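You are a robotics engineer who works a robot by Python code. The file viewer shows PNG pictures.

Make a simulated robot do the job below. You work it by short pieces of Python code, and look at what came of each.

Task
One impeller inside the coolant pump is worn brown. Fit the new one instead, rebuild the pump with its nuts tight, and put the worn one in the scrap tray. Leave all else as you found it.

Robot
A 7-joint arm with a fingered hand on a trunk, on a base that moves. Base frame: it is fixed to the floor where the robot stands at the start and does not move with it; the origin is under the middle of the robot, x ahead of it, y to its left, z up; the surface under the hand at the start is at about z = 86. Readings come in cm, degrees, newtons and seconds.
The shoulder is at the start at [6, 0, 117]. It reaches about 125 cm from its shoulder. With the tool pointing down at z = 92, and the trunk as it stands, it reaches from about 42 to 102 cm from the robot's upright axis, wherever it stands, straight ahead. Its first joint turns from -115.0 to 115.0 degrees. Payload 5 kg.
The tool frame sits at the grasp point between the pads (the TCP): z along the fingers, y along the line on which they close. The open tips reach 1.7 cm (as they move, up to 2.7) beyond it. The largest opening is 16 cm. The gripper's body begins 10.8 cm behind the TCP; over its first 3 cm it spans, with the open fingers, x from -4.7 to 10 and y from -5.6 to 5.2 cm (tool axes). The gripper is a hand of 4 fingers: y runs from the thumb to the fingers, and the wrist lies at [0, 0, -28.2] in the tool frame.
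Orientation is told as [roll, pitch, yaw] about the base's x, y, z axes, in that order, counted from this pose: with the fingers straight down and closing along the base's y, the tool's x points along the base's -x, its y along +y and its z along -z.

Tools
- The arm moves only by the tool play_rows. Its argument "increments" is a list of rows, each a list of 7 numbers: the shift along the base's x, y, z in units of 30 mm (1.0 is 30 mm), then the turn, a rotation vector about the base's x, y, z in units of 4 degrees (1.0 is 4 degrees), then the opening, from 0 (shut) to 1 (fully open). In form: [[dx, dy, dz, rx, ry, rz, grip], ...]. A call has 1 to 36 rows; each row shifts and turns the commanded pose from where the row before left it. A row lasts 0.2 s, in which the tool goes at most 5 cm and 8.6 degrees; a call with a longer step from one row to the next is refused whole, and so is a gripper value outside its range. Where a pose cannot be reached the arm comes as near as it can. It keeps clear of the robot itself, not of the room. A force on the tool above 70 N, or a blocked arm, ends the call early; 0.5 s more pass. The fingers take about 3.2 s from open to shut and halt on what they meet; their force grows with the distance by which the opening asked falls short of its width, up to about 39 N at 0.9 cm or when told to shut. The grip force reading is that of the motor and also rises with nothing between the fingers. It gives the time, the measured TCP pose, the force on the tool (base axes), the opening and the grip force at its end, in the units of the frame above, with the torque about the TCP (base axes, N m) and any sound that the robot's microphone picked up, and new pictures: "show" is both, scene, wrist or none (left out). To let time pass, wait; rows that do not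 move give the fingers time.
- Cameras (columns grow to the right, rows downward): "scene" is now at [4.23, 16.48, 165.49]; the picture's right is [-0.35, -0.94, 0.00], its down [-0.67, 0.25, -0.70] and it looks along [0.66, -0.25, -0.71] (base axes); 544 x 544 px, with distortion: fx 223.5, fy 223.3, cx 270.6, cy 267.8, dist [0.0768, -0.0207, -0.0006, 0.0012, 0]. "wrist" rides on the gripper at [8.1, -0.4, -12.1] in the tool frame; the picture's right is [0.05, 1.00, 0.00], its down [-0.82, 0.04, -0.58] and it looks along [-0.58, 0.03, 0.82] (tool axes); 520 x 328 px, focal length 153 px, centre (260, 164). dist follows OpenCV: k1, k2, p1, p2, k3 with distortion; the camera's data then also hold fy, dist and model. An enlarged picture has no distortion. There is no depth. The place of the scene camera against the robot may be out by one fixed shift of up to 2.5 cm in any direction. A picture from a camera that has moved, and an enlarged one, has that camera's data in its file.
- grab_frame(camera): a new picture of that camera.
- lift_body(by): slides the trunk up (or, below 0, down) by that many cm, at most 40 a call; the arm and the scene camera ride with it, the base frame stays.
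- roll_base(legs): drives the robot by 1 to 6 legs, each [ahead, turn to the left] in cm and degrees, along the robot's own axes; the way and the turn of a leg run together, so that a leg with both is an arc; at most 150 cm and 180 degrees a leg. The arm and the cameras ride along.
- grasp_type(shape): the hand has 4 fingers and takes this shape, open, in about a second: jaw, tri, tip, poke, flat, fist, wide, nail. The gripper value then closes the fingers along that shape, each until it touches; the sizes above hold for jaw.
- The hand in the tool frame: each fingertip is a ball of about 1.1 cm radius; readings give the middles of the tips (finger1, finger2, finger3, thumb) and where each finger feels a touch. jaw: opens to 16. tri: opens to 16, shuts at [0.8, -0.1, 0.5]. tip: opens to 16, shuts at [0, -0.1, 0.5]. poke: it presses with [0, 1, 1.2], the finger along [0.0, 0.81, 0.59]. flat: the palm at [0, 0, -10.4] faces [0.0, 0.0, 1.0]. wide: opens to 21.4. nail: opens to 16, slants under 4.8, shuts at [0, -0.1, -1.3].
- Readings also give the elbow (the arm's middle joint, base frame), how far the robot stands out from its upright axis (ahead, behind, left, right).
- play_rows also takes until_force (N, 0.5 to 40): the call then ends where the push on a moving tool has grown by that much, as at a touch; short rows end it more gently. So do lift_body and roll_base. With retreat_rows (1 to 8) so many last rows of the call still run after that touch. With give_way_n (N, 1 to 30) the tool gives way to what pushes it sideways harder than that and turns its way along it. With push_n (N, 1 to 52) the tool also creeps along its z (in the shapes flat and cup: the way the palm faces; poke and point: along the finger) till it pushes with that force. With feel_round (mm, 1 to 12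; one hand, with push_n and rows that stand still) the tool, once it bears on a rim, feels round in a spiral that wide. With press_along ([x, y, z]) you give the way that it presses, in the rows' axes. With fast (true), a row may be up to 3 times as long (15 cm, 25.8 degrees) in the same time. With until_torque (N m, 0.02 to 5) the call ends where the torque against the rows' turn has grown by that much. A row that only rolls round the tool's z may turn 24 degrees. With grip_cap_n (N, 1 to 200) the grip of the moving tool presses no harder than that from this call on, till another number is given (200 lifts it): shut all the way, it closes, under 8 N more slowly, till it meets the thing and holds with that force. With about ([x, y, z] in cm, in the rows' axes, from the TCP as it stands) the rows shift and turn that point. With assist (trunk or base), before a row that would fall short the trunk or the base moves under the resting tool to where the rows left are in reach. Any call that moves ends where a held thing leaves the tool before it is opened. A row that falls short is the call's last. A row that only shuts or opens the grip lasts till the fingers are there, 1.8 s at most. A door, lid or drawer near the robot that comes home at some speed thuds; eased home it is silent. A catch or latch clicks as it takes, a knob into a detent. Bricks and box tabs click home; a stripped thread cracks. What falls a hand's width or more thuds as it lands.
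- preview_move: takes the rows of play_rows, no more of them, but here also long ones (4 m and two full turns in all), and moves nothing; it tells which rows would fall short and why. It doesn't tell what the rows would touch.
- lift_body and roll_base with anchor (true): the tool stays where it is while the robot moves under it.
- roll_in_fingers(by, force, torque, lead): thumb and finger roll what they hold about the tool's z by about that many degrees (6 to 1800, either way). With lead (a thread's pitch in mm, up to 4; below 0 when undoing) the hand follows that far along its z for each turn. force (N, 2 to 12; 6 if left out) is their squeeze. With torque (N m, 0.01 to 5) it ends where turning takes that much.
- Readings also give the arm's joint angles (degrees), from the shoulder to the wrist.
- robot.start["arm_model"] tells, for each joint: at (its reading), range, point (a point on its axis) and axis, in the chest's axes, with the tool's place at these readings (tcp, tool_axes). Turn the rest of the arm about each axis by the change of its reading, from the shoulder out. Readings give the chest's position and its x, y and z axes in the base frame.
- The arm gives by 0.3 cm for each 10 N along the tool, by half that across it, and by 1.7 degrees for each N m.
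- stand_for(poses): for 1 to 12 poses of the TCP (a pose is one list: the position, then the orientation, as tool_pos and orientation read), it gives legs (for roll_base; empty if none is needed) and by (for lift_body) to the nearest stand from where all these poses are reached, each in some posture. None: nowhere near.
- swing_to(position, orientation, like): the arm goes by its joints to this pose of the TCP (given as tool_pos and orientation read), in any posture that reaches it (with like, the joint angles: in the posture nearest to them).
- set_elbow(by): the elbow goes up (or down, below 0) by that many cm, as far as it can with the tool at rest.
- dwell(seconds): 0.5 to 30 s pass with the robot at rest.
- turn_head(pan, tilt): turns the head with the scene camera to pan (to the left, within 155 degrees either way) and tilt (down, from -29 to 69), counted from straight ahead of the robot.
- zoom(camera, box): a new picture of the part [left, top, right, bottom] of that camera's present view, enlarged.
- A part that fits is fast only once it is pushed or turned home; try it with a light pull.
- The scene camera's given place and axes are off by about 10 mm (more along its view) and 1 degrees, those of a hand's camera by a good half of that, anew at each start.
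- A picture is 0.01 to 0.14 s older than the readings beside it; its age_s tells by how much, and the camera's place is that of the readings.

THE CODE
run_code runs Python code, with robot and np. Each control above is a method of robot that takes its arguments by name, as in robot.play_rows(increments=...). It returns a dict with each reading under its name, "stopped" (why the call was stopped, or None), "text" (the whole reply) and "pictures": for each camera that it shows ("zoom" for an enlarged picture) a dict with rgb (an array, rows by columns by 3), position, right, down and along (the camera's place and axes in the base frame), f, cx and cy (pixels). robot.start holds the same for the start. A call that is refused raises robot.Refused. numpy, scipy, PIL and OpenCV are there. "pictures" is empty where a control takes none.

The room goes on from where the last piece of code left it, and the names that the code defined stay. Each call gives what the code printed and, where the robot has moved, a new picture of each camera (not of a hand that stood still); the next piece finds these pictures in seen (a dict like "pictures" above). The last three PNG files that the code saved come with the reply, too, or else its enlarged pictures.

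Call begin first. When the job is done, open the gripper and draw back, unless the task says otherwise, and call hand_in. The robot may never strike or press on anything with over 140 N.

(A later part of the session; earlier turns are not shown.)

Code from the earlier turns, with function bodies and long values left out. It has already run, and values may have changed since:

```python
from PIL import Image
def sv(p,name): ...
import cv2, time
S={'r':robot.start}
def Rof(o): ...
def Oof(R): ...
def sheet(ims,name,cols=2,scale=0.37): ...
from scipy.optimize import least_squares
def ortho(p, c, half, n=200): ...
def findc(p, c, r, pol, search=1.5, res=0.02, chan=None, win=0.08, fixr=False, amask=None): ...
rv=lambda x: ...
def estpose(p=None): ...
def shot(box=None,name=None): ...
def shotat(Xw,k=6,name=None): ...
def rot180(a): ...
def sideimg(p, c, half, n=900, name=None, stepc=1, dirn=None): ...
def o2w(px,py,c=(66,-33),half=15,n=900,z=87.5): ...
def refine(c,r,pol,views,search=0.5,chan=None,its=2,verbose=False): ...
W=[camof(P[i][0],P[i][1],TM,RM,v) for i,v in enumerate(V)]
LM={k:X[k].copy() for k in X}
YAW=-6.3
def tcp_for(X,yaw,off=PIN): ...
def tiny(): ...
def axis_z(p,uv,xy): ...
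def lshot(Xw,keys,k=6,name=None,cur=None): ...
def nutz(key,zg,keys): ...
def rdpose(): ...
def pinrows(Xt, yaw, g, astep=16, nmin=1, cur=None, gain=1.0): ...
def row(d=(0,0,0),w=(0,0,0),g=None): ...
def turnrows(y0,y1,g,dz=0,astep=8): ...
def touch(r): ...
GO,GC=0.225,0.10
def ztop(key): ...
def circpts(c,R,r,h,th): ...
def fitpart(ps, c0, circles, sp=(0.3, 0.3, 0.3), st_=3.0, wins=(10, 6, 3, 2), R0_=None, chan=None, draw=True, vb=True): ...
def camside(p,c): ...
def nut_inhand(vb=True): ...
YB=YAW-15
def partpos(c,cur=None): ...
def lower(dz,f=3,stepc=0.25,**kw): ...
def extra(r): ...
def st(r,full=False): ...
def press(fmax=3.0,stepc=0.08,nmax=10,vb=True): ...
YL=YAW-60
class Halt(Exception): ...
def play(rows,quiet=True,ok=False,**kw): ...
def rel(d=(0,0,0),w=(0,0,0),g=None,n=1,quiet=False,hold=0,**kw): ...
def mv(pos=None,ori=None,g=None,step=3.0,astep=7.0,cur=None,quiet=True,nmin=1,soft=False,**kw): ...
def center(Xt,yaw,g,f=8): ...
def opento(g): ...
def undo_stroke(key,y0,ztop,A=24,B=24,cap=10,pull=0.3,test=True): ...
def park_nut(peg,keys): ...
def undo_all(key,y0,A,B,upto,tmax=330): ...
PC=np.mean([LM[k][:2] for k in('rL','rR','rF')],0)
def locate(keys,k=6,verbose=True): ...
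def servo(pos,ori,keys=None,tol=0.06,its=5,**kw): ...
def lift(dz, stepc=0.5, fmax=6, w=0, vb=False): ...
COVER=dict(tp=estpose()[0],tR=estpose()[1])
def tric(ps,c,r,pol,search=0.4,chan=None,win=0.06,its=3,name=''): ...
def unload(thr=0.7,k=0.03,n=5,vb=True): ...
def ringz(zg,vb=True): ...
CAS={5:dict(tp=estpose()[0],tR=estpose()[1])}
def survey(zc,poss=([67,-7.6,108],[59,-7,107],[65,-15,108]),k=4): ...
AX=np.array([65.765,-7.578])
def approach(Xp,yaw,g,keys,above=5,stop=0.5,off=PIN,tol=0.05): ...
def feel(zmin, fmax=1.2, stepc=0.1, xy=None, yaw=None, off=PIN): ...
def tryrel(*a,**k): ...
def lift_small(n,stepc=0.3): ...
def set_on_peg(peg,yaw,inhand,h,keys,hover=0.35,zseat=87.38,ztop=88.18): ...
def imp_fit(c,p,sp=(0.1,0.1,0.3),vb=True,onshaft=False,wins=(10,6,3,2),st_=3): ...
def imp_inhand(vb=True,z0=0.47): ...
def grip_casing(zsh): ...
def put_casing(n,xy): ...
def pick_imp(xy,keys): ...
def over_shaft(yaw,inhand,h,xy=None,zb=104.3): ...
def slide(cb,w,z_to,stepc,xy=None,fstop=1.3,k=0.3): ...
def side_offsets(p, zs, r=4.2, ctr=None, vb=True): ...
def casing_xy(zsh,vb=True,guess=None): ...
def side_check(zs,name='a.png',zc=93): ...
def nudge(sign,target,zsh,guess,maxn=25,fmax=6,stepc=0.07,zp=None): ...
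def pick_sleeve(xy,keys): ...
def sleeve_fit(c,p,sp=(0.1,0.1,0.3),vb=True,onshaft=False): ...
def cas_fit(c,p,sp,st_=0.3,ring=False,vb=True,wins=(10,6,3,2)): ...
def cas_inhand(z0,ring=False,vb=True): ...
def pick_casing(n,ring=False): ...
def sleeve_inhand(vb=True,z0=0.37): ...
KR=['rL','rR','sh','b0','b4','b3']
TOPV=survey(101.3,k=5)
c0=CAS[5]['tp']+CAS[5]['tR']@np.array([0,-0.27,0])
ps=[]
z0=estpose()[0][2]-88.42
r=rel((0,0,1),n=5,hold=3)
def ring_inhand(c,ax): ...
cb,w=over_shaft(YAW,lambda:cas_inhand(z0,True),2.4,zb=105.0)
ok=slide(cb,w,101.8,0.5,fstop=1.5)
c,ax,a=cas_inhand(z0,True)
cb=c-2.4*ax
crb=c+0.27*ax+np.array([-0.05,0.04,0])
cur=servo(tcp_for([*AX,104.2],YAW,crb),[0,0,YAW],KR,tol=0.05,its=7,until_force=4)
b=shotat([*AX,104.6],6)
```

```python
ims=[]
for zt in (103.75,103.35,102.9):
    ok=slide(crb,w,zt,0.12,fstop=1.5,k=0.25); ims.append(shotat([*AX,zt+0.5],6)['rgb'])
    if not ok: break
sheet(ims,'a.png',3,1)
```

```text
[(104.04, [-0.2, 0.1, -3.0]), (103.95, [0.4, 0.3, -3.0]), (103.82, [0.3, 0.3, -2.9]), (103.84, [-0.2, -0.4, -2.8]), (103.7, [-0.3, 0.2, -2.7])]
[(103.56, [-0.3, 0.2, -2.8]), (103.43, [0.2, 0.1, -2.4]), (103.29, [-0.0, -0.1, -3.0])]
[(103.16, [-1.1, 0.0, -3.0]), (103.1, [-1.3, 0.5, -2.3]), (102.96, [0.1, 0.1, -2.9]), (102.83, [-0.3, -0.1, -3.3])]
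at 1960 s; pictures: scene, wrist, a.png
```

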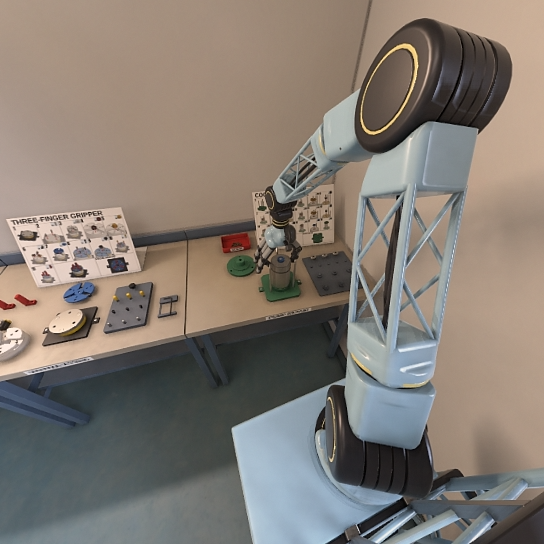

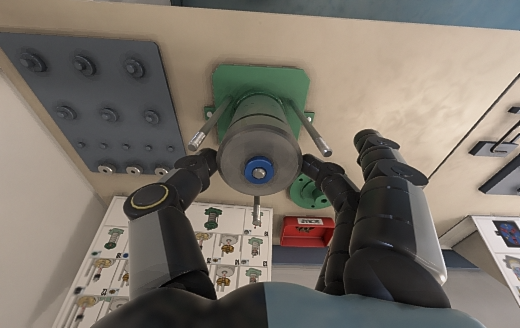

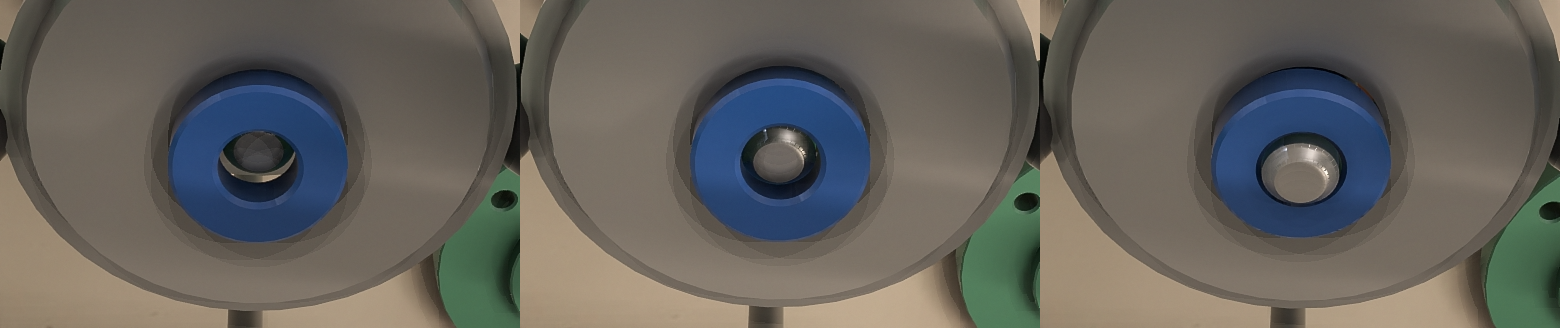

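```python
tgt=np.array([65.735,-7.565])
c,ax,a=cas_inhand(z0,True); cb=c-2.4*ax
cur=servo(tcp_for([*tgt,99.8],YAW,cb),[0,0,YAW],KR,tol=0.06,its=5,until_force=4)
ok=slide(cb,w,98.9,0.1,xy=tgt,fstop=2.8,k=0.2)
cur=locate(KR); c,ax,a=cas_inhand(z0,True); print('shoulder',partpos(c,cur).round(2),'tilt',np.degrees((cur[1]@ax)[:2]).round(1))
Image.fromarray(a).save('a.png')
```

```text
shoulder in tool [ 0.14 -0.38 -0.32] tilt [1.3 0.9] 0.26
servo 3 err [ 0.04 -0.04 -0.  ] [ 0.02  0.06 -0.  ] F [0.4, 0.6, -2.9]
[(99.7, [-0.0, -0.3, -2.8]), (99.55, [-0.2, 0.1, -3.3]), (99.44, [-0.1, -0.3, -3.1]), (99.31, [0.2, 0.2, -3.3]), (99.27, [-0.1, 0.2, -2.6]), (99.27, [0.0, 0.1, -2.4]), (99.23, [-0.5, -0.1, -1.1]), (99.16, [-0.1, 0.3, 2.3])]
touch at [65.75 -7.54 99.16] ['touch: [-, [0.14, 3.78, 0.51], -, [0.28, -4.63, 0.51]]']
loc [ 65.856  -7.126 101.227] [ 0.04  0.03 -6.28] corr [-0.03  0.02 -0.01] ['rL', 'rR', 'b0', 'b4', 'b3'] res 0.3
shoulder in tool [ 0.12 -0.38 -0.35] tilt [0.4 0.4] 0.27
shoulder [ 65.69  -7.49 101.58] tilt [-0.3  0.4]
at 1970 s; pictures: scene, wrist, a.png
```

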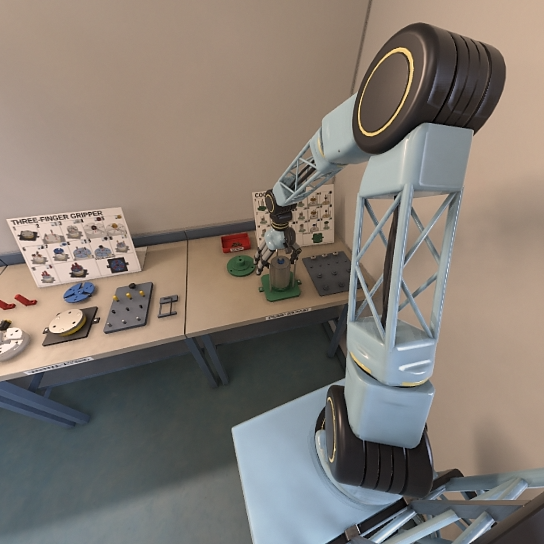

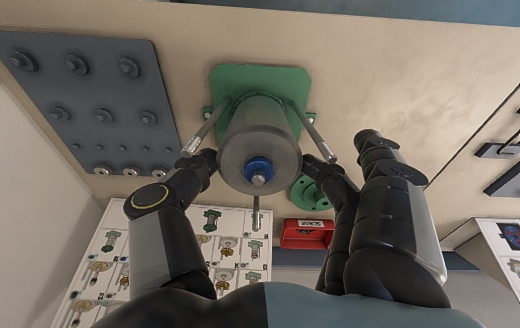

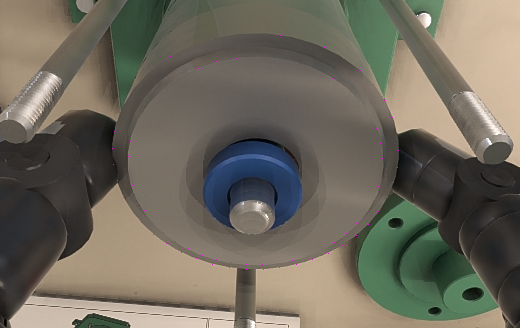

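```python
rel((0.05,-0.08,0.12),hold=2)
for i in range(3):
    cur=locate(KR,verbose=False); c,ax,a=cas_inhand(z0,True,vb=False); X=partpos(c,cur); e=AX-X[:2]; print(X.round(2),S['r']['mean force'])
    if np.linalg.norm(e)<0.06: break
    rel((0.7*e[0],0.7*e[1],0),hold=2,quiet=True)
r=press(-0.8,stepc=0.05,nmax=5,vb=False)
opento(0.62); rel((0,0,8),n=10,quiet=True,until_force=4)
TOPV=survey(102,k=4)
tric(TOPV,[*AX,102.65],1.39,0,search=0.2,name='ring top (was 102.64)')
tric(TOPV,[*AX,102.7],0.7,0,search=0.2,name='ring bore (was 102.75)')
c5,_=tric(TOPV,[*AX,101.6],4.2,0,search=0.25,name='shoulder (was 101.59)')
mv([64,-10,113],[0,0,YAW])
side_check([100.4,98.0,95.6,93.2,90.8],'b.png',zc=96)
sheet([p['rgb'] for p in TOPV],'a.png',3,1)
```

```text
pos [65.92, -7.31, 101.34] ori [-0.1, 0.1, -6.3] F [-0.31, 0.52, -0.37] M [0.13, -0.01, 0.01] gap 9.11 gf 15.2 
[ 65.74  -7.61 101.62] [-0.31, 0.52, -0.37]
ring top (was 102.64) [ 65.804  -7.59  102.63 ] r [np.float64(1.4), np.float64(1.388), np.float64(1.398)] rms [np.float64(0.005), np.float64(0.005), np.float64(0.005)] [0.01, 0.0, 0.01]
ring bore (was 102.75) [ 65.795  -7.588 102.739] r [np.float64(0.704), np.float64(0.703), np.float64(0.708)] rms [np.float64(0.001), np.float64(0.009), np.float64(0.005)] [0.01, 0.0, 0.01]
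shoulder (was 101.59) [ 65.732  -7.642 101.58 ] r [np.float64(4.19), np.float64(4.191), np.float64(4.202)] rms [np.float64(0.005), np.float64(0.005), np.float64(0.005)] [0.01, 0.0, 0.01]
left dir [0.08 1.  ]
   100.4 -0.05 -0.06 18.4 23.5
   98.0 0.0 -0.01 17.8 15.7
   95.6 0.0 0.03 7.4 13.7
   93.2 0.01 -0.01 13.9 4.6
   90.8 0.01 -0.0 9.3 7.9
left dir [0.08 1.  ]
   88.7 0.01 -0.02 9.1 7.9
at 1991 s; pictures: scene, wrist, b.png, a.png
```

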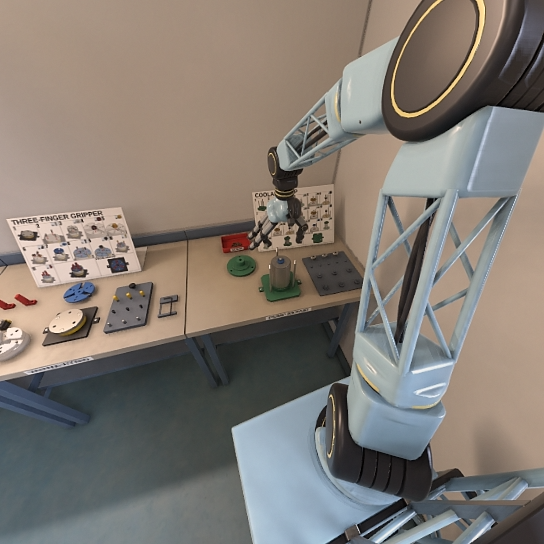

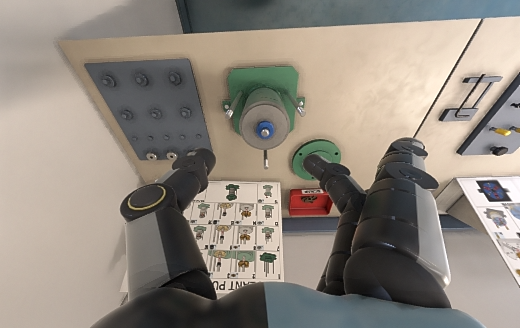

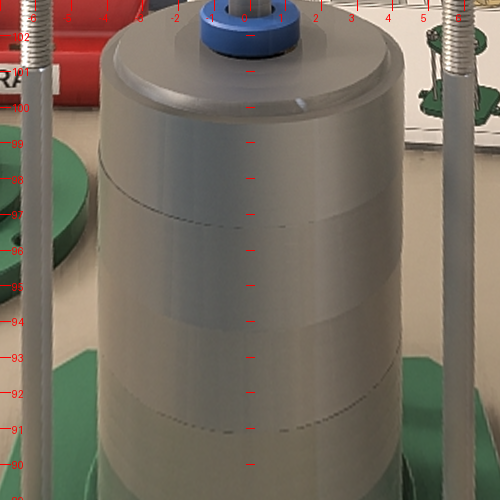

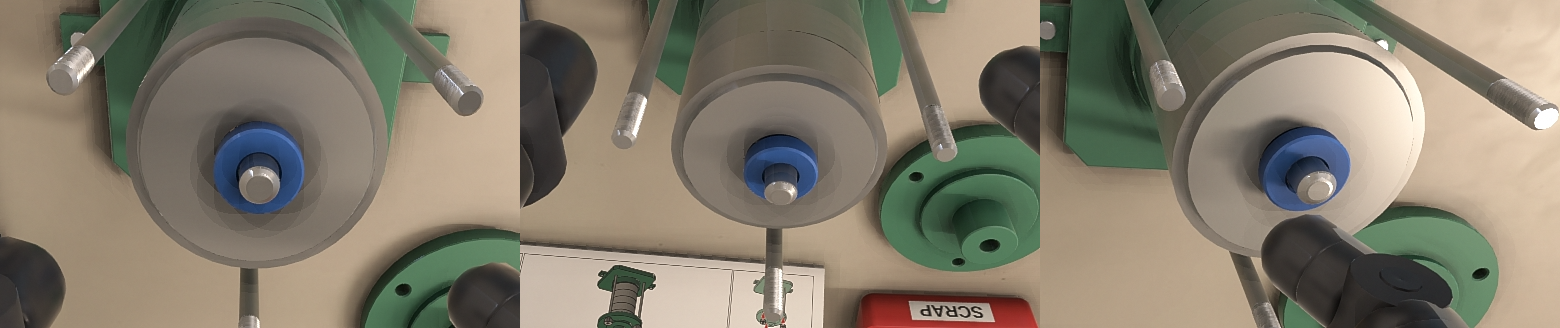

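```python
c0=COVER['tp']+COVER['tR']@np.array([0,-0.1,0]); c0[2]=90.85
mv([80,4,110],[0,0,YAW],g=0.36); mv(tcp_for([*c0[:2],96],YAW),[0,0,YAW],step=2,until_force=5)
cs=[]
for dz in (0,-1,-1):
    if dz: rel((0,0,dz),n=1,quiet=True)
    p=shotat(c0,5); f=findc(p,c0,1.94,0,search=0.4); cs.append(f['X']); print(f['X'].round(2),round(f['r'],3))
c=np.mean(cs,0)
approach([*c[:2],89.82],YAW,0.34,None,above=3.5,stop=0.0)
r=play([row(g=0.15)]*4,grip_cap_n=25); st(r); print(touch(r),r['fingertips'])
zc0=estpose()[0][2]-90.83
r=rel((0,0,1),n=4,hold=3); rel((0,0,4),n=6,quiet=True)
def cover_inhand(vb=True):
    p0=shot(); tp,tR=p0['tp'],p0['tR']; Xb=tp+tR@np.array([0,-0.1,zc0]); p=shotat(Xb-[0,0,3],2.6); a=camside(p,Xb)
    f=fitpart(p,Xb,[(1.94,0,0,[(a-60,a+60),(a+125,a+235)]),(4.29,-2.76,0,[(a-70,a+70)]),(7.39,-3.48,0,[(a-75,a+75),(a+150,a+210)])],sp=(0.15,0.15,0.06),st_=2,wins=(8,5,3,2),vb=False)
    c=tR.T@(f['c']-tp); ax=tR.T@f['ax']; H={}; ims=[]
    yw=Oof(tR)[2]
    for k,an in(('rF',0),('rL',120),('rR',240)):
        an=np.radians(an+yw); X=f['c']+f['R']@np.array([6*np.cos(an),6*np.sin(an),-3.48]); q=shotat(X,6); g=findc(q,X,0.55,1,search=0.5)
        H[k]=tR.T@(g['X']-tp); ims.append(ortho(q,g['X'],1,109)); 
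        if vb: print('  hole',k,H[k].round(2),round(g['r'],3),round(g['rms'],3))
    if vb: print('boss top in tool',c.round(2),'tilt',np.degrees(ax[:2]).round(1),round(f['med'],2),'holes mid',np.mean(list(H.values()),0).round(2))
    return c,ax,H,np.hstack([f['im'][0],np.vstack(ims+[np.zeros((1,109,3),np.uint8)])])
c,ax,H,a=cover_inhand(); Image.fromarray(a).save('a.png')
```

```text
[84.65  5.96 90.85] 1.947
[84.63  5.83 90.85] 1.949
[84.65  5.89 90.85] 1.93
servo 2 err [ 0.01 -0.04  0.08] [-0.03  0.06 -0.16] F [-0.5, 1.1, -0.5]
servo 4 err [ 0.1   0.12 -0.02] [0.   0.03 0.4 ] F [-0.9, -0.4, -0.7]
pos [84.53, 5.86, 90.19] ori [0.0, 0.0, -6.7] F [-0.4, -0.16, 0.05] M [0.01, -0.02, 0.02] gap 3.68 gf 24.9 
['touch: [-, [0.02, 1.98, 0.45], -, [-0.03, -2.07, 0.25]]'] [[2.98, 9.49, 0.51], [0.01, 2.75, 0.46], [-3.03, 9.55, 0.45], [-0.04, -3.03, 0.32]]
pos [84.6, 5.99, 91.51] ori [0.0, 0.0, -6.7] F [-0.4, -0.03, -6.02] M [0.02, -0.03, -0.03] gap 3.66 gf 25.0 
  hole rF [-6.05 -0.1   2.91] 0.555 0.005
  hole rL [3.   5.17 2.86] 0.499 0.009
  hole rR [ 2.98 -5.23  3.23] 0.514 0.009
boss top in tool [ 0.   -0.05 -0.48] tilt [ 0.9 -2. ] 0.35 holes mid [-0.03 -0.05  3.  ]
at 2012 s; pictures: scene, wrist, a.png
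```

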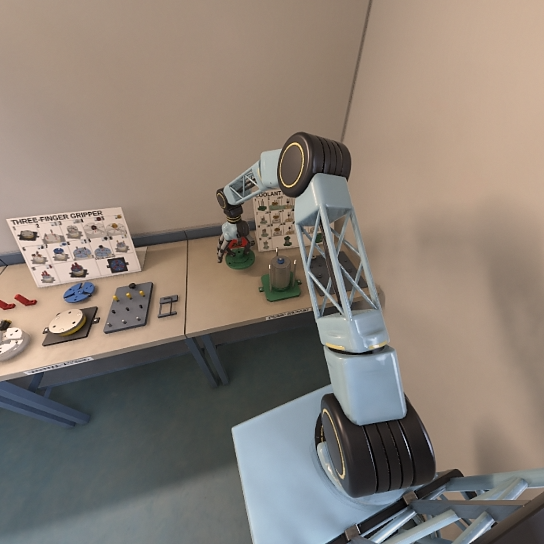

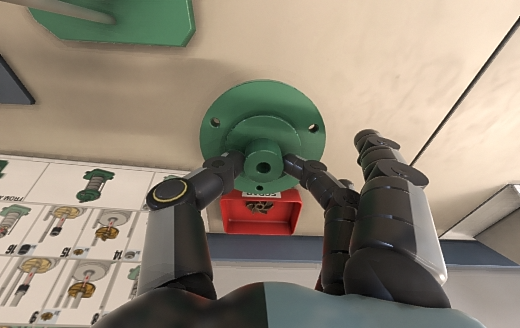

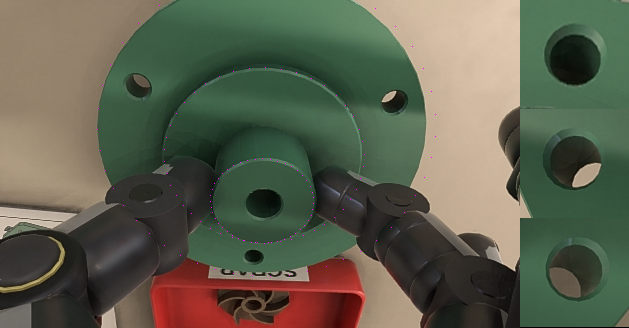

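```python
tric([W[i] for i in (1,2,7,8,9,10,11)],[65.76,-7.56,102.87],7.2,0,search=0.15,chan=[1,-1,0],win=0.12,name='rim')
def cover_inhand(vb=True):
    p0=shot(); tp,tR=p0['tp'],p0['tR']; Xb=tp+tR@np.array([0,-0.1,zc0]); p=shot([154,68,376,208]); a=camside(p,Xb)
    f=fitpart(p,Xb,[(1.94,0,0,[(a-60,a+60),(a+125,a+235)]),(4.29,-2.76,0,[(a-70,a+70)]),(7.19,-3.5,0,[(a-75,a+75),(a+150,a+210)])],sp=(0.15,0.15,0.06),st_=2,wins=(8,5,3,2),vb=False)
    c=tR.T@(f['c']-tp); ax=tR.T@f['ax']; H={}; ims=[]
    yw=Oof(tR)[2]
    for k,an in(('rF',0),('rL',120),('rR',240)):
        an=np.radians(an+yw); X=f['c']+f['R']@np.array([6*np.cos(an),6*np.sin(an),-3.48]); q=shotat(X,6); g=findc(q,X,0.57,0,search=0.3,win=0.045)
        H[k]=tR.T@(g['X']-tp); ims.append(ortho(q,g['X'],1,109)); 
        if vb: print('  hole',k,H[k].round(2),round(g['r'],3),round(g['rms'],3))
    if vb: print('boss top in tool',c.round(2),'tilt',np.degrees(ax[:2]).round(1),round(f['med'],2),'holes mid',np.mean(list(H.values()),0).round(2))
    return c,ax,H,np.hstack([f['im'][0],np.vstack(ims+[np.zeros((1,109,3),np.uint8)])])
mv([82,4,110.5],[0,0,YAW],step=2,until_force=6)
mv([65.77,-7.5,110.5],[0,0,YAW],step=1.5)
c,ax,H,a=cover_inhand(); Image.fromarray(a).save('a.png')
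```

```text
rim [ 65.75   -7.575 102.925] r [np.float64(7.17), np.float64(7.169), np.float64(7.171), np.float64(7.165), np.float64(7.18), np.float64(7.171), np.float64(7.164)] rms [np.float64(0.005), np.float64(0.01), np.float64(0.005), np.float64(0.005), np.float64(0.015), np.float64(0.01), np.float64(0.006)] [0.01, 0.0, 0.01, 0.01, 0.01, 0.0, 0.0]
  hole rF [-6.1  -0.14  2.93] 0.568 0.005
  hole rL [2.82 5.29 3.05] 0.551 0.009
  hole rR [ 2.96 -5.24  3.05] 0.559 0.009
boss top in tool [-0.   -0.03 -0.47] tilt [ 0.8 -0. ] 0.27 holes mid [-0.11 -0.03  3.01]
at 2023 s; pictures: scene, wrist, a.png
```

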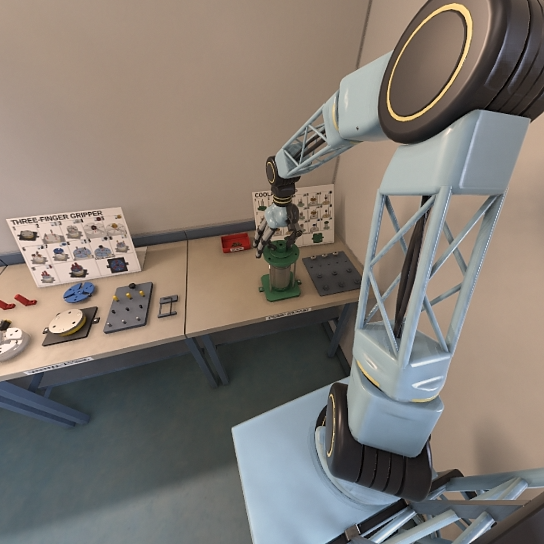

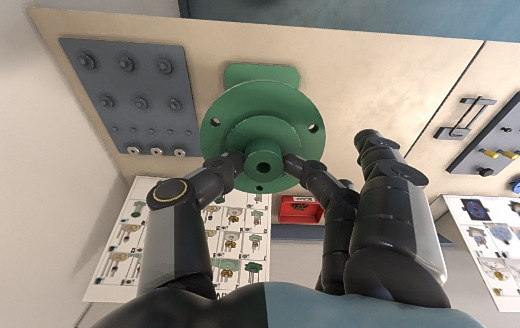

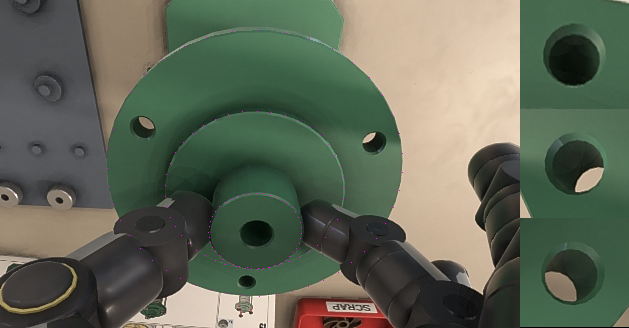

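```python
mid=(np.mean(list(H.values()),0)+(c-3.48*ax))/2; Hm=np.mean(list(H.values()),0)
def hres(y): R=Rof([0,0,y[0]]); return np.concatenate([(R@(H[k]-Hm))[:2]-(LM[k][:2]-PC) for k in H])
yc=least_squares(hres,[YAW]).x[0]; print('yaw',yc,hres([yc]).round(2))
cb=mid-1.33*ax; print(cb)
KC=['b0','b4','b3','b1','m0','m2','b2']
T=tcp_for([*PC,105.0],yc,cb)
mv(T+[0,0,0.5],[0,0,yc],step=0.6,until_force=3)
cur=servo(T,[0,0,yc],KC,tol=0.05,its=7); print(Oof(cur[1]))
r=rel(hold=4,quiet=True); w=r['mean force'][2]
ok=slide(cb,w,103.9,0.12,xy=PC,fstop=2.0,k=0.25)
p=shot([154,68,376,208],'a.png')
```

```text
yaw -5.3847048312463714 [-0.01 -0.01  0.    0.07  0.01 -0.06]
[-0.09611471 -0.0300861   4.34045984]
servo 2 err [-0.03  0.03  0.02] [0.02 0.09 0.2 ] F [0.3, -0.2, -6.3]
[-0.00721583 -0.08846025 -5.58425737]
[(104.75, [0.3, -0.0, -5.9]), (104.58, [0.1, 0.2, -6.1]), (104.47, [0.3, -0.0, -6.1]), (104.24, [-0.2, -0.0, -5.7]), (104.22, [0.2, -0.2, -5.8]), (103.97, [-0.0, -0.1, -5.9]), (104.0, [0.4, -0.1, -6.1]), (103.86, [-0.2, -0.2, -5.6])]
at 2035 s; pictures: scene, wrist, a.png
```

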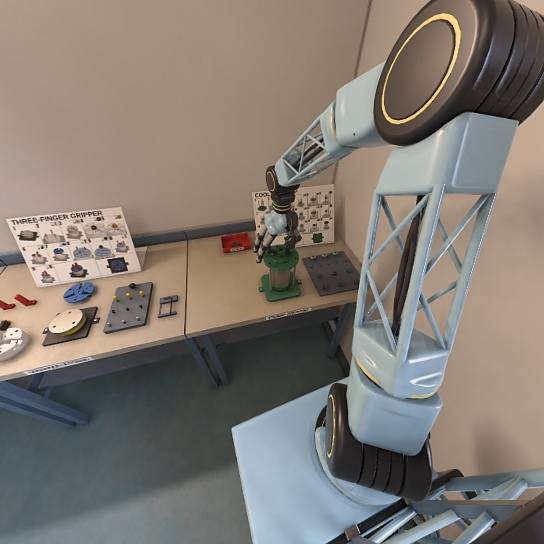

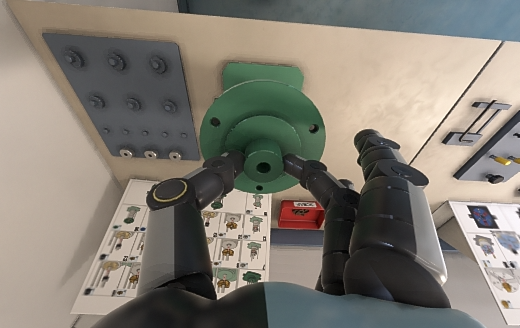

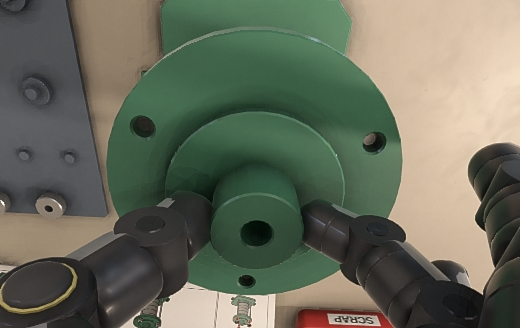

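```python
ok=slide(cb,w,102.2,0.25,xy=PC,fstop=3.0,k=0.25)
if ok: ok=slide(cb,w,101.2,0.1,xy=PC,fstop=5.5,k=0.25)
cur=locate(['rL','rR','rF','b4','b3']); c,ax,H,a=cover_inhand(False); print('boss top',partpos(c,cur).round(2),'tilt',np.degrees((cur[1]@ax)[:2]).round(1))
Image.fromarray(a).save('a.png')
```

```text
[(103.61, [0.3, 0.2, -6.1]), (103.31, [0.1, -0.3, -6.2]), (103.13, [0.4, -0.3, -6.1]), (102.87, [-0.3, -0.2, -6.0]), (102.66, [-0.2, -0.0, -5.7]), (102.28, [0.2, -0.3, -5.8]), (102.2, [0.2, 0.1, -5.8])]
[(101.94, [0.0, 0.0, -6.1]), (101.81, [0.5, -0.2, -6.2]), (101.74, [0.1, -0.3, -6.0]), (101.6, [0.0, -1.0, -5.4]), (101.55, [-0.2, -1.1, -4.1]), (101.58, [0.1, 0.6, -2.8]), (101.57, [2.1, -0.4, -0.4]), (101.55, [1.0, -0.3, 2.7])]
touch at [ 65.86  -7.55 101.55] ['touch: [-, [-0.08, 1.98, 0.48], -, [0.02, -1.94, 0.36]]']
loc [ 65.702  -7.521 105.834] [ 0.08 -0.17 -5.58] corr [-0.05 -0.   -0.05] ['rL', 'rR', 'rF', 'b4', 'b3'] res 0.4
boss top [ 65.7   -7.53 106.33] tilt [-0.9  0. ]
at 2050 s; pictures: scene, wrist, a.png
```

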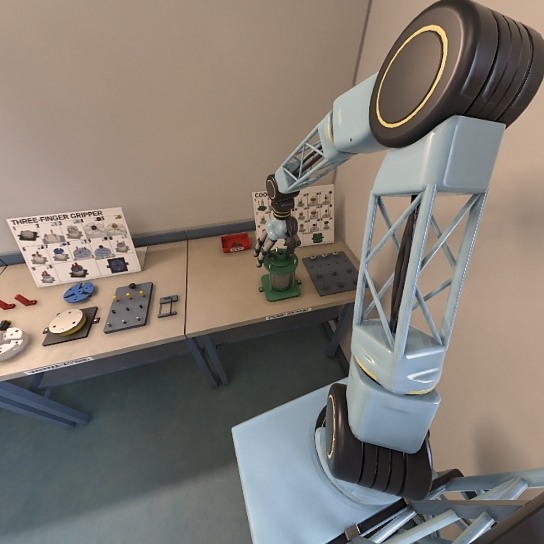

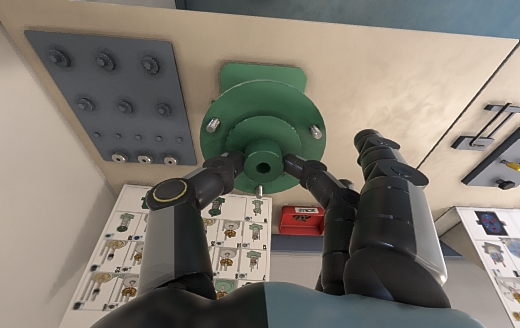

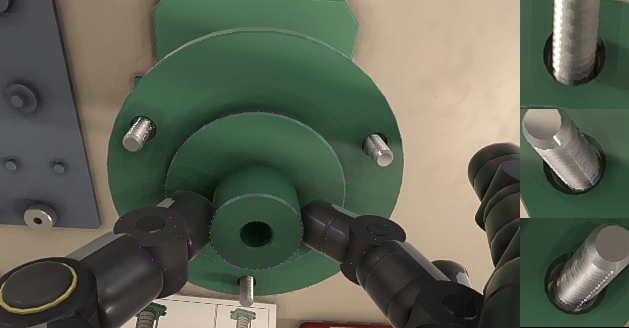

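```python
rel((0,0,0.08),quiet=True); opento(0.34); rel((0,0,6),n=8,quiet=True,until_force=4)
KR=['rL','rR','b0','b4','b3']
TOPV=survey(104,poss=([67,-7.6,112],[60,-7,112],[65,-15,112]),k=2.8)
tric(TOPV,[*AX,106.38],1.94,0,search=0.2,name='boss (was 106.38)')
tric(TOPV,[*AX,103.62],4.29,0,search=0.2,name='step (was 103.62)')
tric(TOPV,[*AX,102.92],7.17,0,search=0.15,chan=[1,-1,0],win=0.12,name='rim (was 102.92)')
def pick_nut(peg,keys):
    xy=LM[peg][:2]
    mv([74,-30,112],[0,0,YB],g=0.24)
    mv(tcp_for([*xy,92.5],YB),[0,0,YB],step=1.5,until_force=5)
    p=lshot([*xy,88.4],keys,k=6); f=findc(p,np.array([*xy,88.42]),0.43,1,search=0.3); c=f['X'][:2]; print('nut at',c.round(2),round(f['r'],3),round(f['rms'],3))
    approach([*c,88.15],YB,0.225,keys,above=2.8,stop=0.15,tol=0.05)
    feel(88.08,xy=c,fmax=0.8,stepc=0.07)
    r=play([row(g=GC)]*4,grip_cap_n=10); st(r); print(touch(r),r['fingertips'])
    unload(vb=False)
    lift_small(3,0.35); rel((0,0,3),n=4,quiet=True)
pick_nut('s2',['m4','m3','m2','b2','b1'])
c,ax,a=nut_inhand()
sheet([TOPV[1]['rgb'],a],'a.png',2,1)
```

```text
boss (was 106.38) [ 65.702  -7.536 106.476] r [np.float64(1.988), np.float64(1.929), np.float64(1.938)] rms [np.float64(0.004), np.float64(0.011), np.float64(0.01)] [0.01, 0.0, 0.01]
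step (was 103.62) [ 65.759  -7.54  103.613] r [np.float64(4.294), np.float64(4.294), np.float64(4.301)] rms [np.float64(0.01), np.float64(0.006), np.float64(0.009)] [0.01, 0.01, 0.01]
rim (was 102.92) [ 65.743  -7.537 102.925] r [np.float64(7.173), np.float64(7.168), np.float64(7.165)] rms [np.float64(0.005), np.float64(0.017), np.float64(0.009)] [0.01, 0.02, 0.01]
nut at [ 75.05 -41.7 ] 0.433 0.0
servo 1 err [-0.06  0.08  0.01] [-0.18  0.14  0.19] F [0.4, 0.5, -0.8]
servo 4 err [ 0.04 -0.05  0.  ] [ 0.1  -0.07 -0.23] F [-0.5, -0.5, 0.4]
pinch at [ 75.2  -41.68  87.95] [-0.19, 0.24, -0.23] []
pos [75.2, -41.48, 88.63] ori [0.2, 0.1, -21.0] F [-0.19, -0.73, 0.67] M [0.36, -0.04, -0.06] gap 2.52 gf 10.0 
['touch: [[2.92, 10.94, 0.32], [0.0, 1.25, 0.49], -, [0.0, -1.4, 0.38]]'] [[3.04, 11.03, -0.41], [-0.03, 2.08, 0.55], [-2.98, 9.75, 0.29], [0.02, -2.51, 0.4]]
[(88.77, [-0.06, -0.23, 0.96], 2.49), (89.3, [0.35, 0.5, 0.75], 2.45), (89.6, [0.11, 0.54, 0.98], 2.45)]
['touch: [[2.95, 9.82, 1.18], [0.01, 1.18, 0.55], -, [0.02, -1.51, 0.35]]']
nut top in tool [ 0.02 -0.13  0.2 ] tilt [1.2 1.5] 0.23
at 2085 s; pictures: scene, wrist, a.png
```

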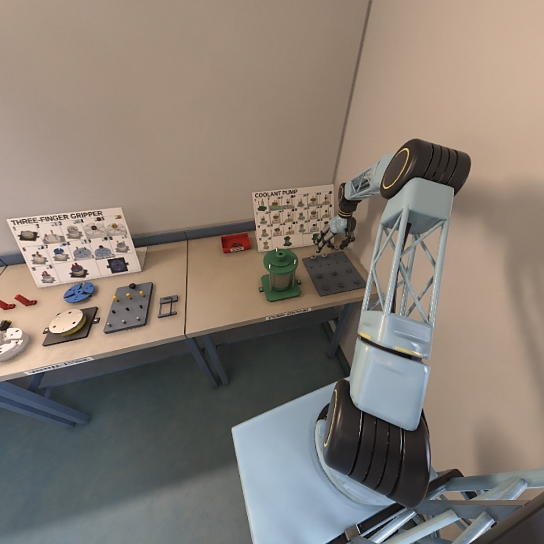

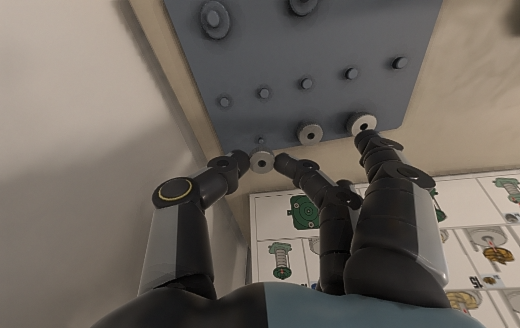

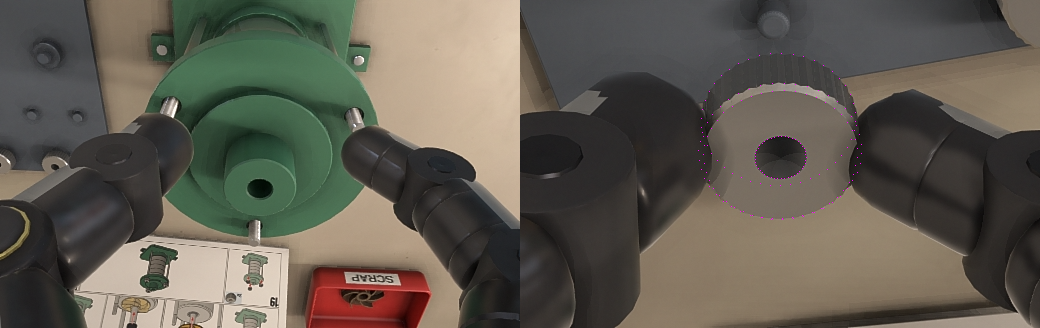

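```python
def nut_on_rod(key,yaw,keys):
    xy=LM['r'+key[1]][:2]
    mv([74,-30,111],[0,0,YB],step=2,until_force=6)
    mv(tcp_for([*xy,110],yaw),[0,0,yaw],step=2,astep=5)
    c,ax,a=nut_inhand(); cb=c-1.8*ax
    T=tcp_for([*xy,105.0],yaw,cb)
    mv(T+[0,0,0.6],[0,0,yaw],step=0.8,until_force=3)
    servo(T,[0,0,yaw],keys,tol=0.05,its=6)
    r=rel(hold=4,quiet=True); w=r['mean force'][2]
    slide(cb,w,102.8,0.13,xy=xy,fstop=2.0,k=0.25)
    cur=locate(keys); c,ax,a=nut_inhand(); top=partpos(c,cur); print('nut top',top.round(2),'rod',xy)
    return top,a,c
top,a,cn=nut_on_rod('nF',YAW+22,['rL','rR','b0','m0','b1'])
Image.fromarray(a).save('a.png')
```

```text
nut top in tool [ 0.01 -0.13  0.2 ] tilt [1.6 1.4] 0.23
servo 5 err [0.03 0.04 0.  ] [-0.11  0.13  0.19] F [-0.5, -0.9, -0.2]
[(104.16, [0.1, -0.5, -0.8]), (104.11, [0.1, -0.0, -0.3]), (103.95, [-0.1, 0.2, -0.4]), (103.79, [0.7, -0.8, -0.0]), (103.63, [0.4, -0.4, -0.6]), (103.55, [0.1, -0.1, -0.6]), (103.36, [1.6, -1.0, -0.2]), (103.29, [2.5, -1.5, 1.6])]
touch at [ 71.75  -8.33 103.29] ['touch: [-, [-0.01, 1.14, 0.51], -, [0.0, -1.45, 0.38]]']
loc [ 71.729  -8.121 105.317] [ 0.11 -0.18 15.53] corr [0.06 0.06 0.02] ['rL', 'b0'] res 0.3
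nut top in tool [-0.02 -0.12  0.2 ] tilt [ 0.4 -0.1] 0.24
nut top [ 71.78  -8.23 105.12] rod [71.74  -8.235]
at 2115 s; pictures: scene, wrist, a.png
```

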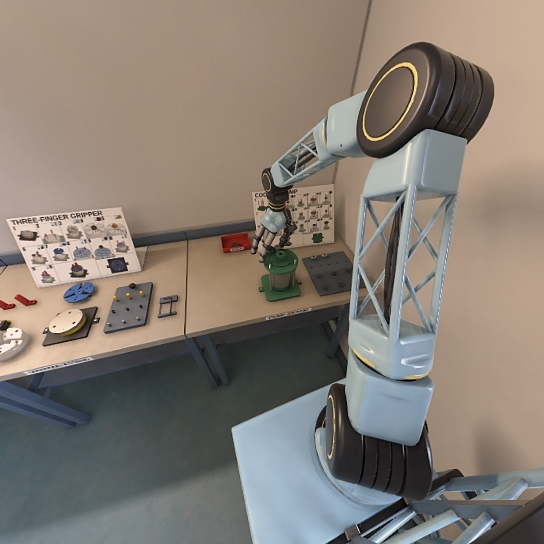

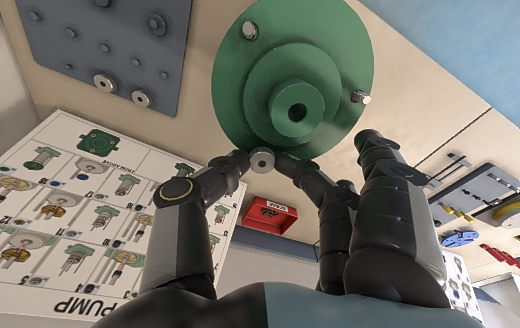

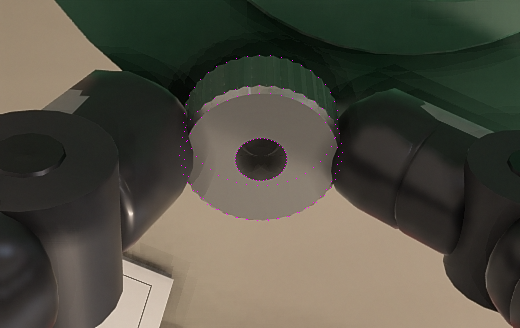

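```python
TIGHT={}
def zt(key): return max(104.68,105.17-TIGHT.get(key,0)/360*0.12)
def pulltest(dz=0.3):
    r=play([row((0,0,dz/2),g=GC)]*2+[row(g=GC)]*3); f=r['mean force'][2]
    play([row((0,0,-dz),g=GC)]); return f
def do_stroke(key,y0,A=24,B=24,cap=10,push=0.0,tq=0.15,first=False,test=False):
    # clockwise from y0+B to y0-A
    if not first:
        Xt=[*LM['r'+key[1]][:2],max(zt(key)-0.33,104.47)]
        center(Xt,y0+B,GO); r=center(Xt,y0+B,GO); f0=r['wrist_force']; t0=touch(r)
        r=play([row(g=GC)],grip_cap_n=cap); gap=r['finger_gap']
        if gap<2.0: print(r['text']); raise Halt('gap')
        if push: play([row((0,0,-push),g=GC)])
    else: f0=t0=gap=None
    ys=S['r']['orientation'][2]
    r=play(turnrows(y0+B,y0-A,GC,-0.125*(A+B)/360,astep=6),until_torque=tq,until_force=12,ok=True); f2=r['wrist_force']; m2=r['moment']; s=r['stopped']
    if s and 'torque' not in s: print(r['text']); raise Halt(s)
    turned=ys-r['orientation'][2]; TIGHT[key]=TIGHT.get(key,0)+turned
    pf=pulltest() if test and not s else None
    if test or s or t0 or abs(m2[2])>0.1 or np.abs(f2).max()>5: print(round(TIGHT[key]),'F',f0,f2,'M',m2[2],'gap',gap,'pull',pf,'TORQUE STOP after %.0f'%turned if s else '',t0 or '')
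    return bool(s)
unload(vb=False)
do_stroke('nF',YAW,A=26,B=22,first=True,tq=0.3); opento(GO)
for i in range(3):
    do_stroke('nF',YAW,A=26,B=22,push=0.1,tq=0.3,test=i>0); opento(GO)
center([*LM['nF'][:2],104.85],YAW,GO)
z,b=nutz('nF',105.1,['rL','rR','b0','m0','b1']); sv(b,'a.png')
```

```text
144 F [-0.9, -0.4, -0.7] [-1.4, -3.4, 0.3] M 0.05 gap 2.35 pull -3.93  
191 F [0.5, 0.2, 0.4] [1.4, -4.9, 0.0] M 0.04 gap 2.51 pull -3.46  
nF top z 105.116 side err 0.004 r 0.437 tp [ 71.7   -8.06 105.28]
at 2154 s; pictures: scene, wrist, a.png
```

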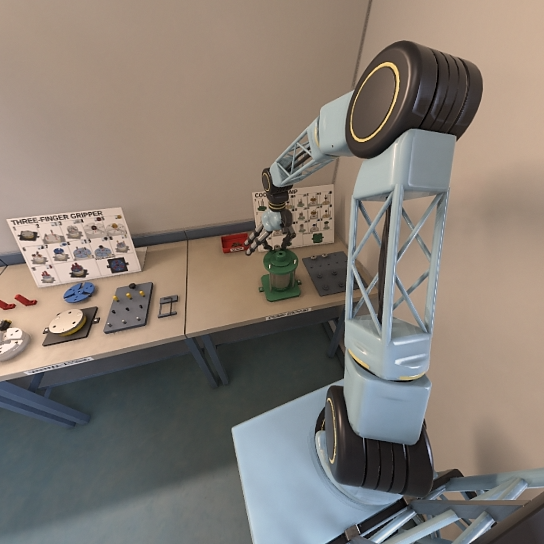

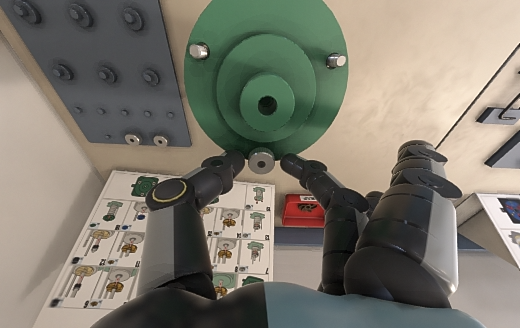

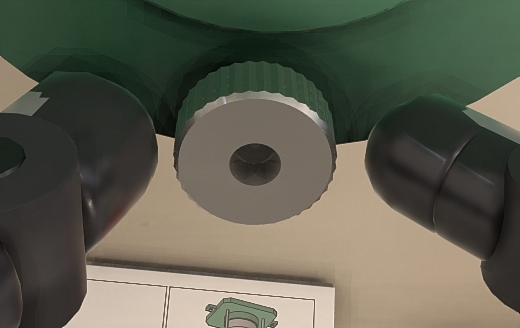

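```python
def run_down(key,y0,A,B,upto=1750,tmax=330,tq=0.2):
    t=time.time()
    while TIGHT[key]<upto and time.time()-t<tmax:
        s=do_stroke(key,y0,A=A,B=B,tq=tq); opento(GO)
        if s: return True
    return False
s=run_down('nF',YAW,23,25,upto=1200); print(s,TIGHT)
center([*LM['nF'][:2],104.6],YAW,GO)
z,b=nutz('nF',zt('nF'),['rL','rR','b0','m0','b1']); sv(b,'a.png')
```

```text
719 F [-0.2, -0.4, 0.5] [-0.3, -6.0, 0.2] M 0.02 gap 2.28 pull None  
False {'nF': 1246.8}
nF top z 104.75 side err 0.001 r 0.435 tp [ 71.74  -8.1  105.1 ]
at 2331 s; pictures: scene, wrist, a.png
```

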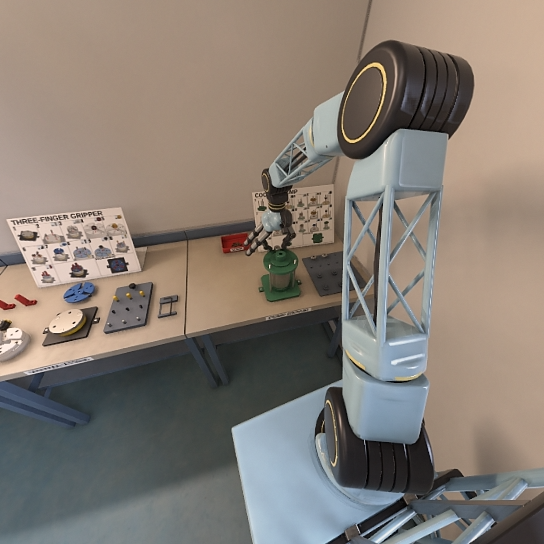

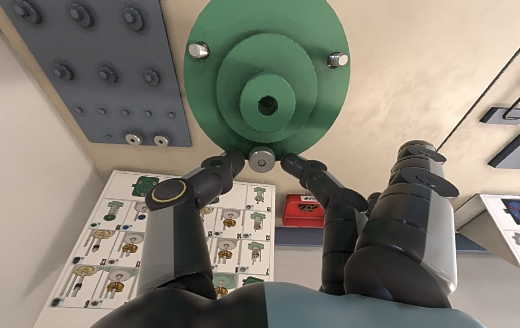

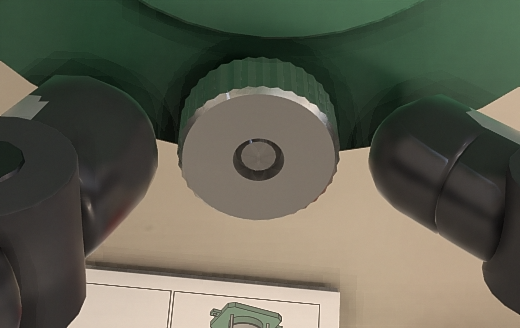

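```python
rel((0,0,7),n=8,quiet=True,until_force=4)
pick_nut('s1',['m3','m2','m1','b1','s2'])
top,a,cn=nut_on_rod('nL',YL+24,['rR','rL','b3','b4'])
Image.fromarray(a).save('a.png')
```

```text
nut at [ 75.64 -35.77] 0.432 0.0
servo 3 err [-0.   -0.   -0.03] [-0.1   0.14  0.02] F [-0.9, 0.0, 0.1]
servo 3 err [-0.02  0.01  0.06] [-0.07  0.04 -0.02] F [0.0, -0.1, -0.7]
pinch at [ 75.53 -35.82  88.04] [0.2, 0.07, -0.17] []
pos [75.52, -35.67, 88.45] ori [0.1, -0.1, -21.3] F [0.02, -0.08, 0.23] M [0.03, -0.01, -0.04] gap 2.46 gf 10.2 
['touch: [-, [-0.01, 1.32, 0.57], -, [-0.04, -1.39, 0.4]]'] [[2.98, 10.38, 0.12], [-0.1, 2.17, 0.58], [-3.04, 9.91, 0.29], [-0.06, -2.4, 0.28]]
[(88.99, [-0.03, -0.64, -1.17], 2.45), (89.13, [-0.08, 0.57, -0.31], 2.45), (89.57, [0.32, 0.02, -0.84], 2.45)]
['touch: [-, [-0.03, 1.29, 0.58], -, [-0.11, -1.45, 0.37]]']
nut top in tool [-0.12 -0.07  0.2 ] tilt [0.4 1. ] 0.25
servo 3 err [-0.01 -0.03 -0.01] [-0.25 -0.21  0.08] F [-0.4, 0.0, -0.1]
[(104.11, [-0.1, 0.1, -0.6]), (103.98, [0.2, -0.2, -0.2]), (103.98, [-0.1, -0.3, -0.7]), (103.69, [-0.2, -0.1, -0.6]), (103.71, [0.1, -0.4, -0.5]), (103.51, [-0.8, -0.6, -0.4]), (103.32, [-0.9, -1.5, -1.0]), (103.31, [0.0, 0.8, 1.7])]
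touch at [ 63.41  -2.27 103.31] ['touch: [-, [0.01, 1.3, 0.64], -, [-0.08, -1.39, 0.41]]']
loc [ 63.377  -2.109 105.307] [  0.08   0.18 -42.34] corr [0. 0. 0.] [] res None
nut top in tool [-0.11 -0.07  0.18] tilt [0.7 0. ] 0.25
nut top [ 63.41  -2.24 105.13] rod [63.355 -2.08 ]
at 2390 s; pictures: scene, wrist, a.png
```

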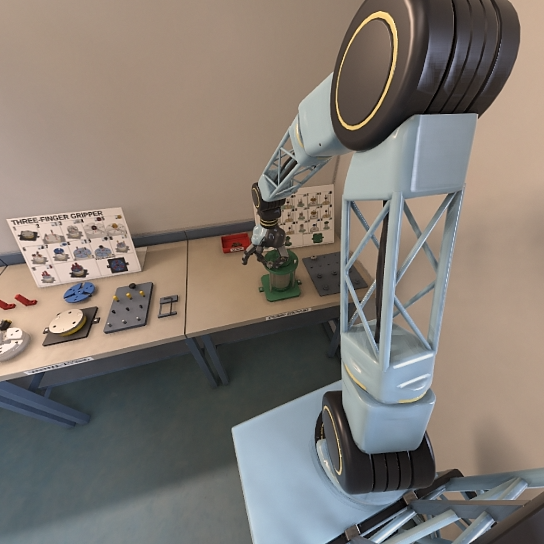

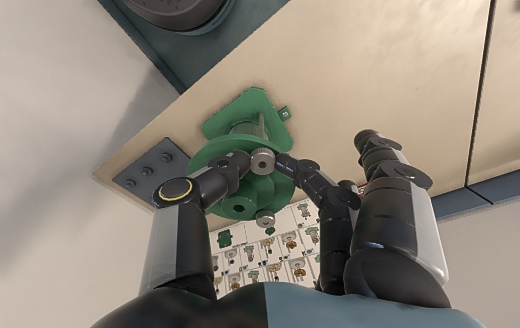

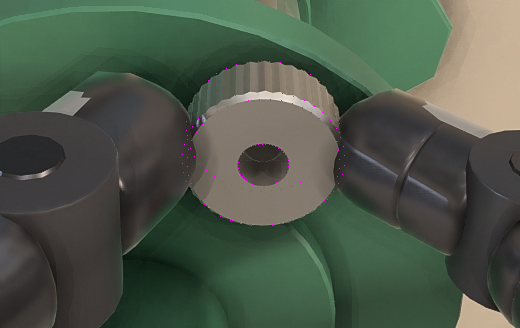

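```python
unload(vb=False)
do_stroke('nL',YL,A=21,B=24,first=True,tq=0.3); opento(GO)
for i in range(3):
    do_stroke('nL',YL,A=21,B=24,push=0.1,tq=0.3,test=i>0); opento(GO)
s=run_down('nL',YL,20,24,upto=1200,tmax=300); print(s,TIGHT)
center([*LM['nL'][:2],104.65],YL,GO)
z,b=nutz('nL',zt('nL'),[]); sv(b,'a.png')
```

```text
134 F [-0.6, 0.6, 0.1] [-1.0, 0.2, 0.5] M 0.09 gap 2.26 pull -3.89  
179 F [0.4, -0.4, 0.5] [-4.6, 0.0, 1.4] M 0.03 gap 2.38 pull -4.48  
False {'nF': 1246.8, 'nL': 1237.0}
nL top z 104.684 side err 0.055 r 0.434 tp [ 63.48  -2.01 105.1 ]
at 2617 s; pictures: scene, wrist, a.png
```

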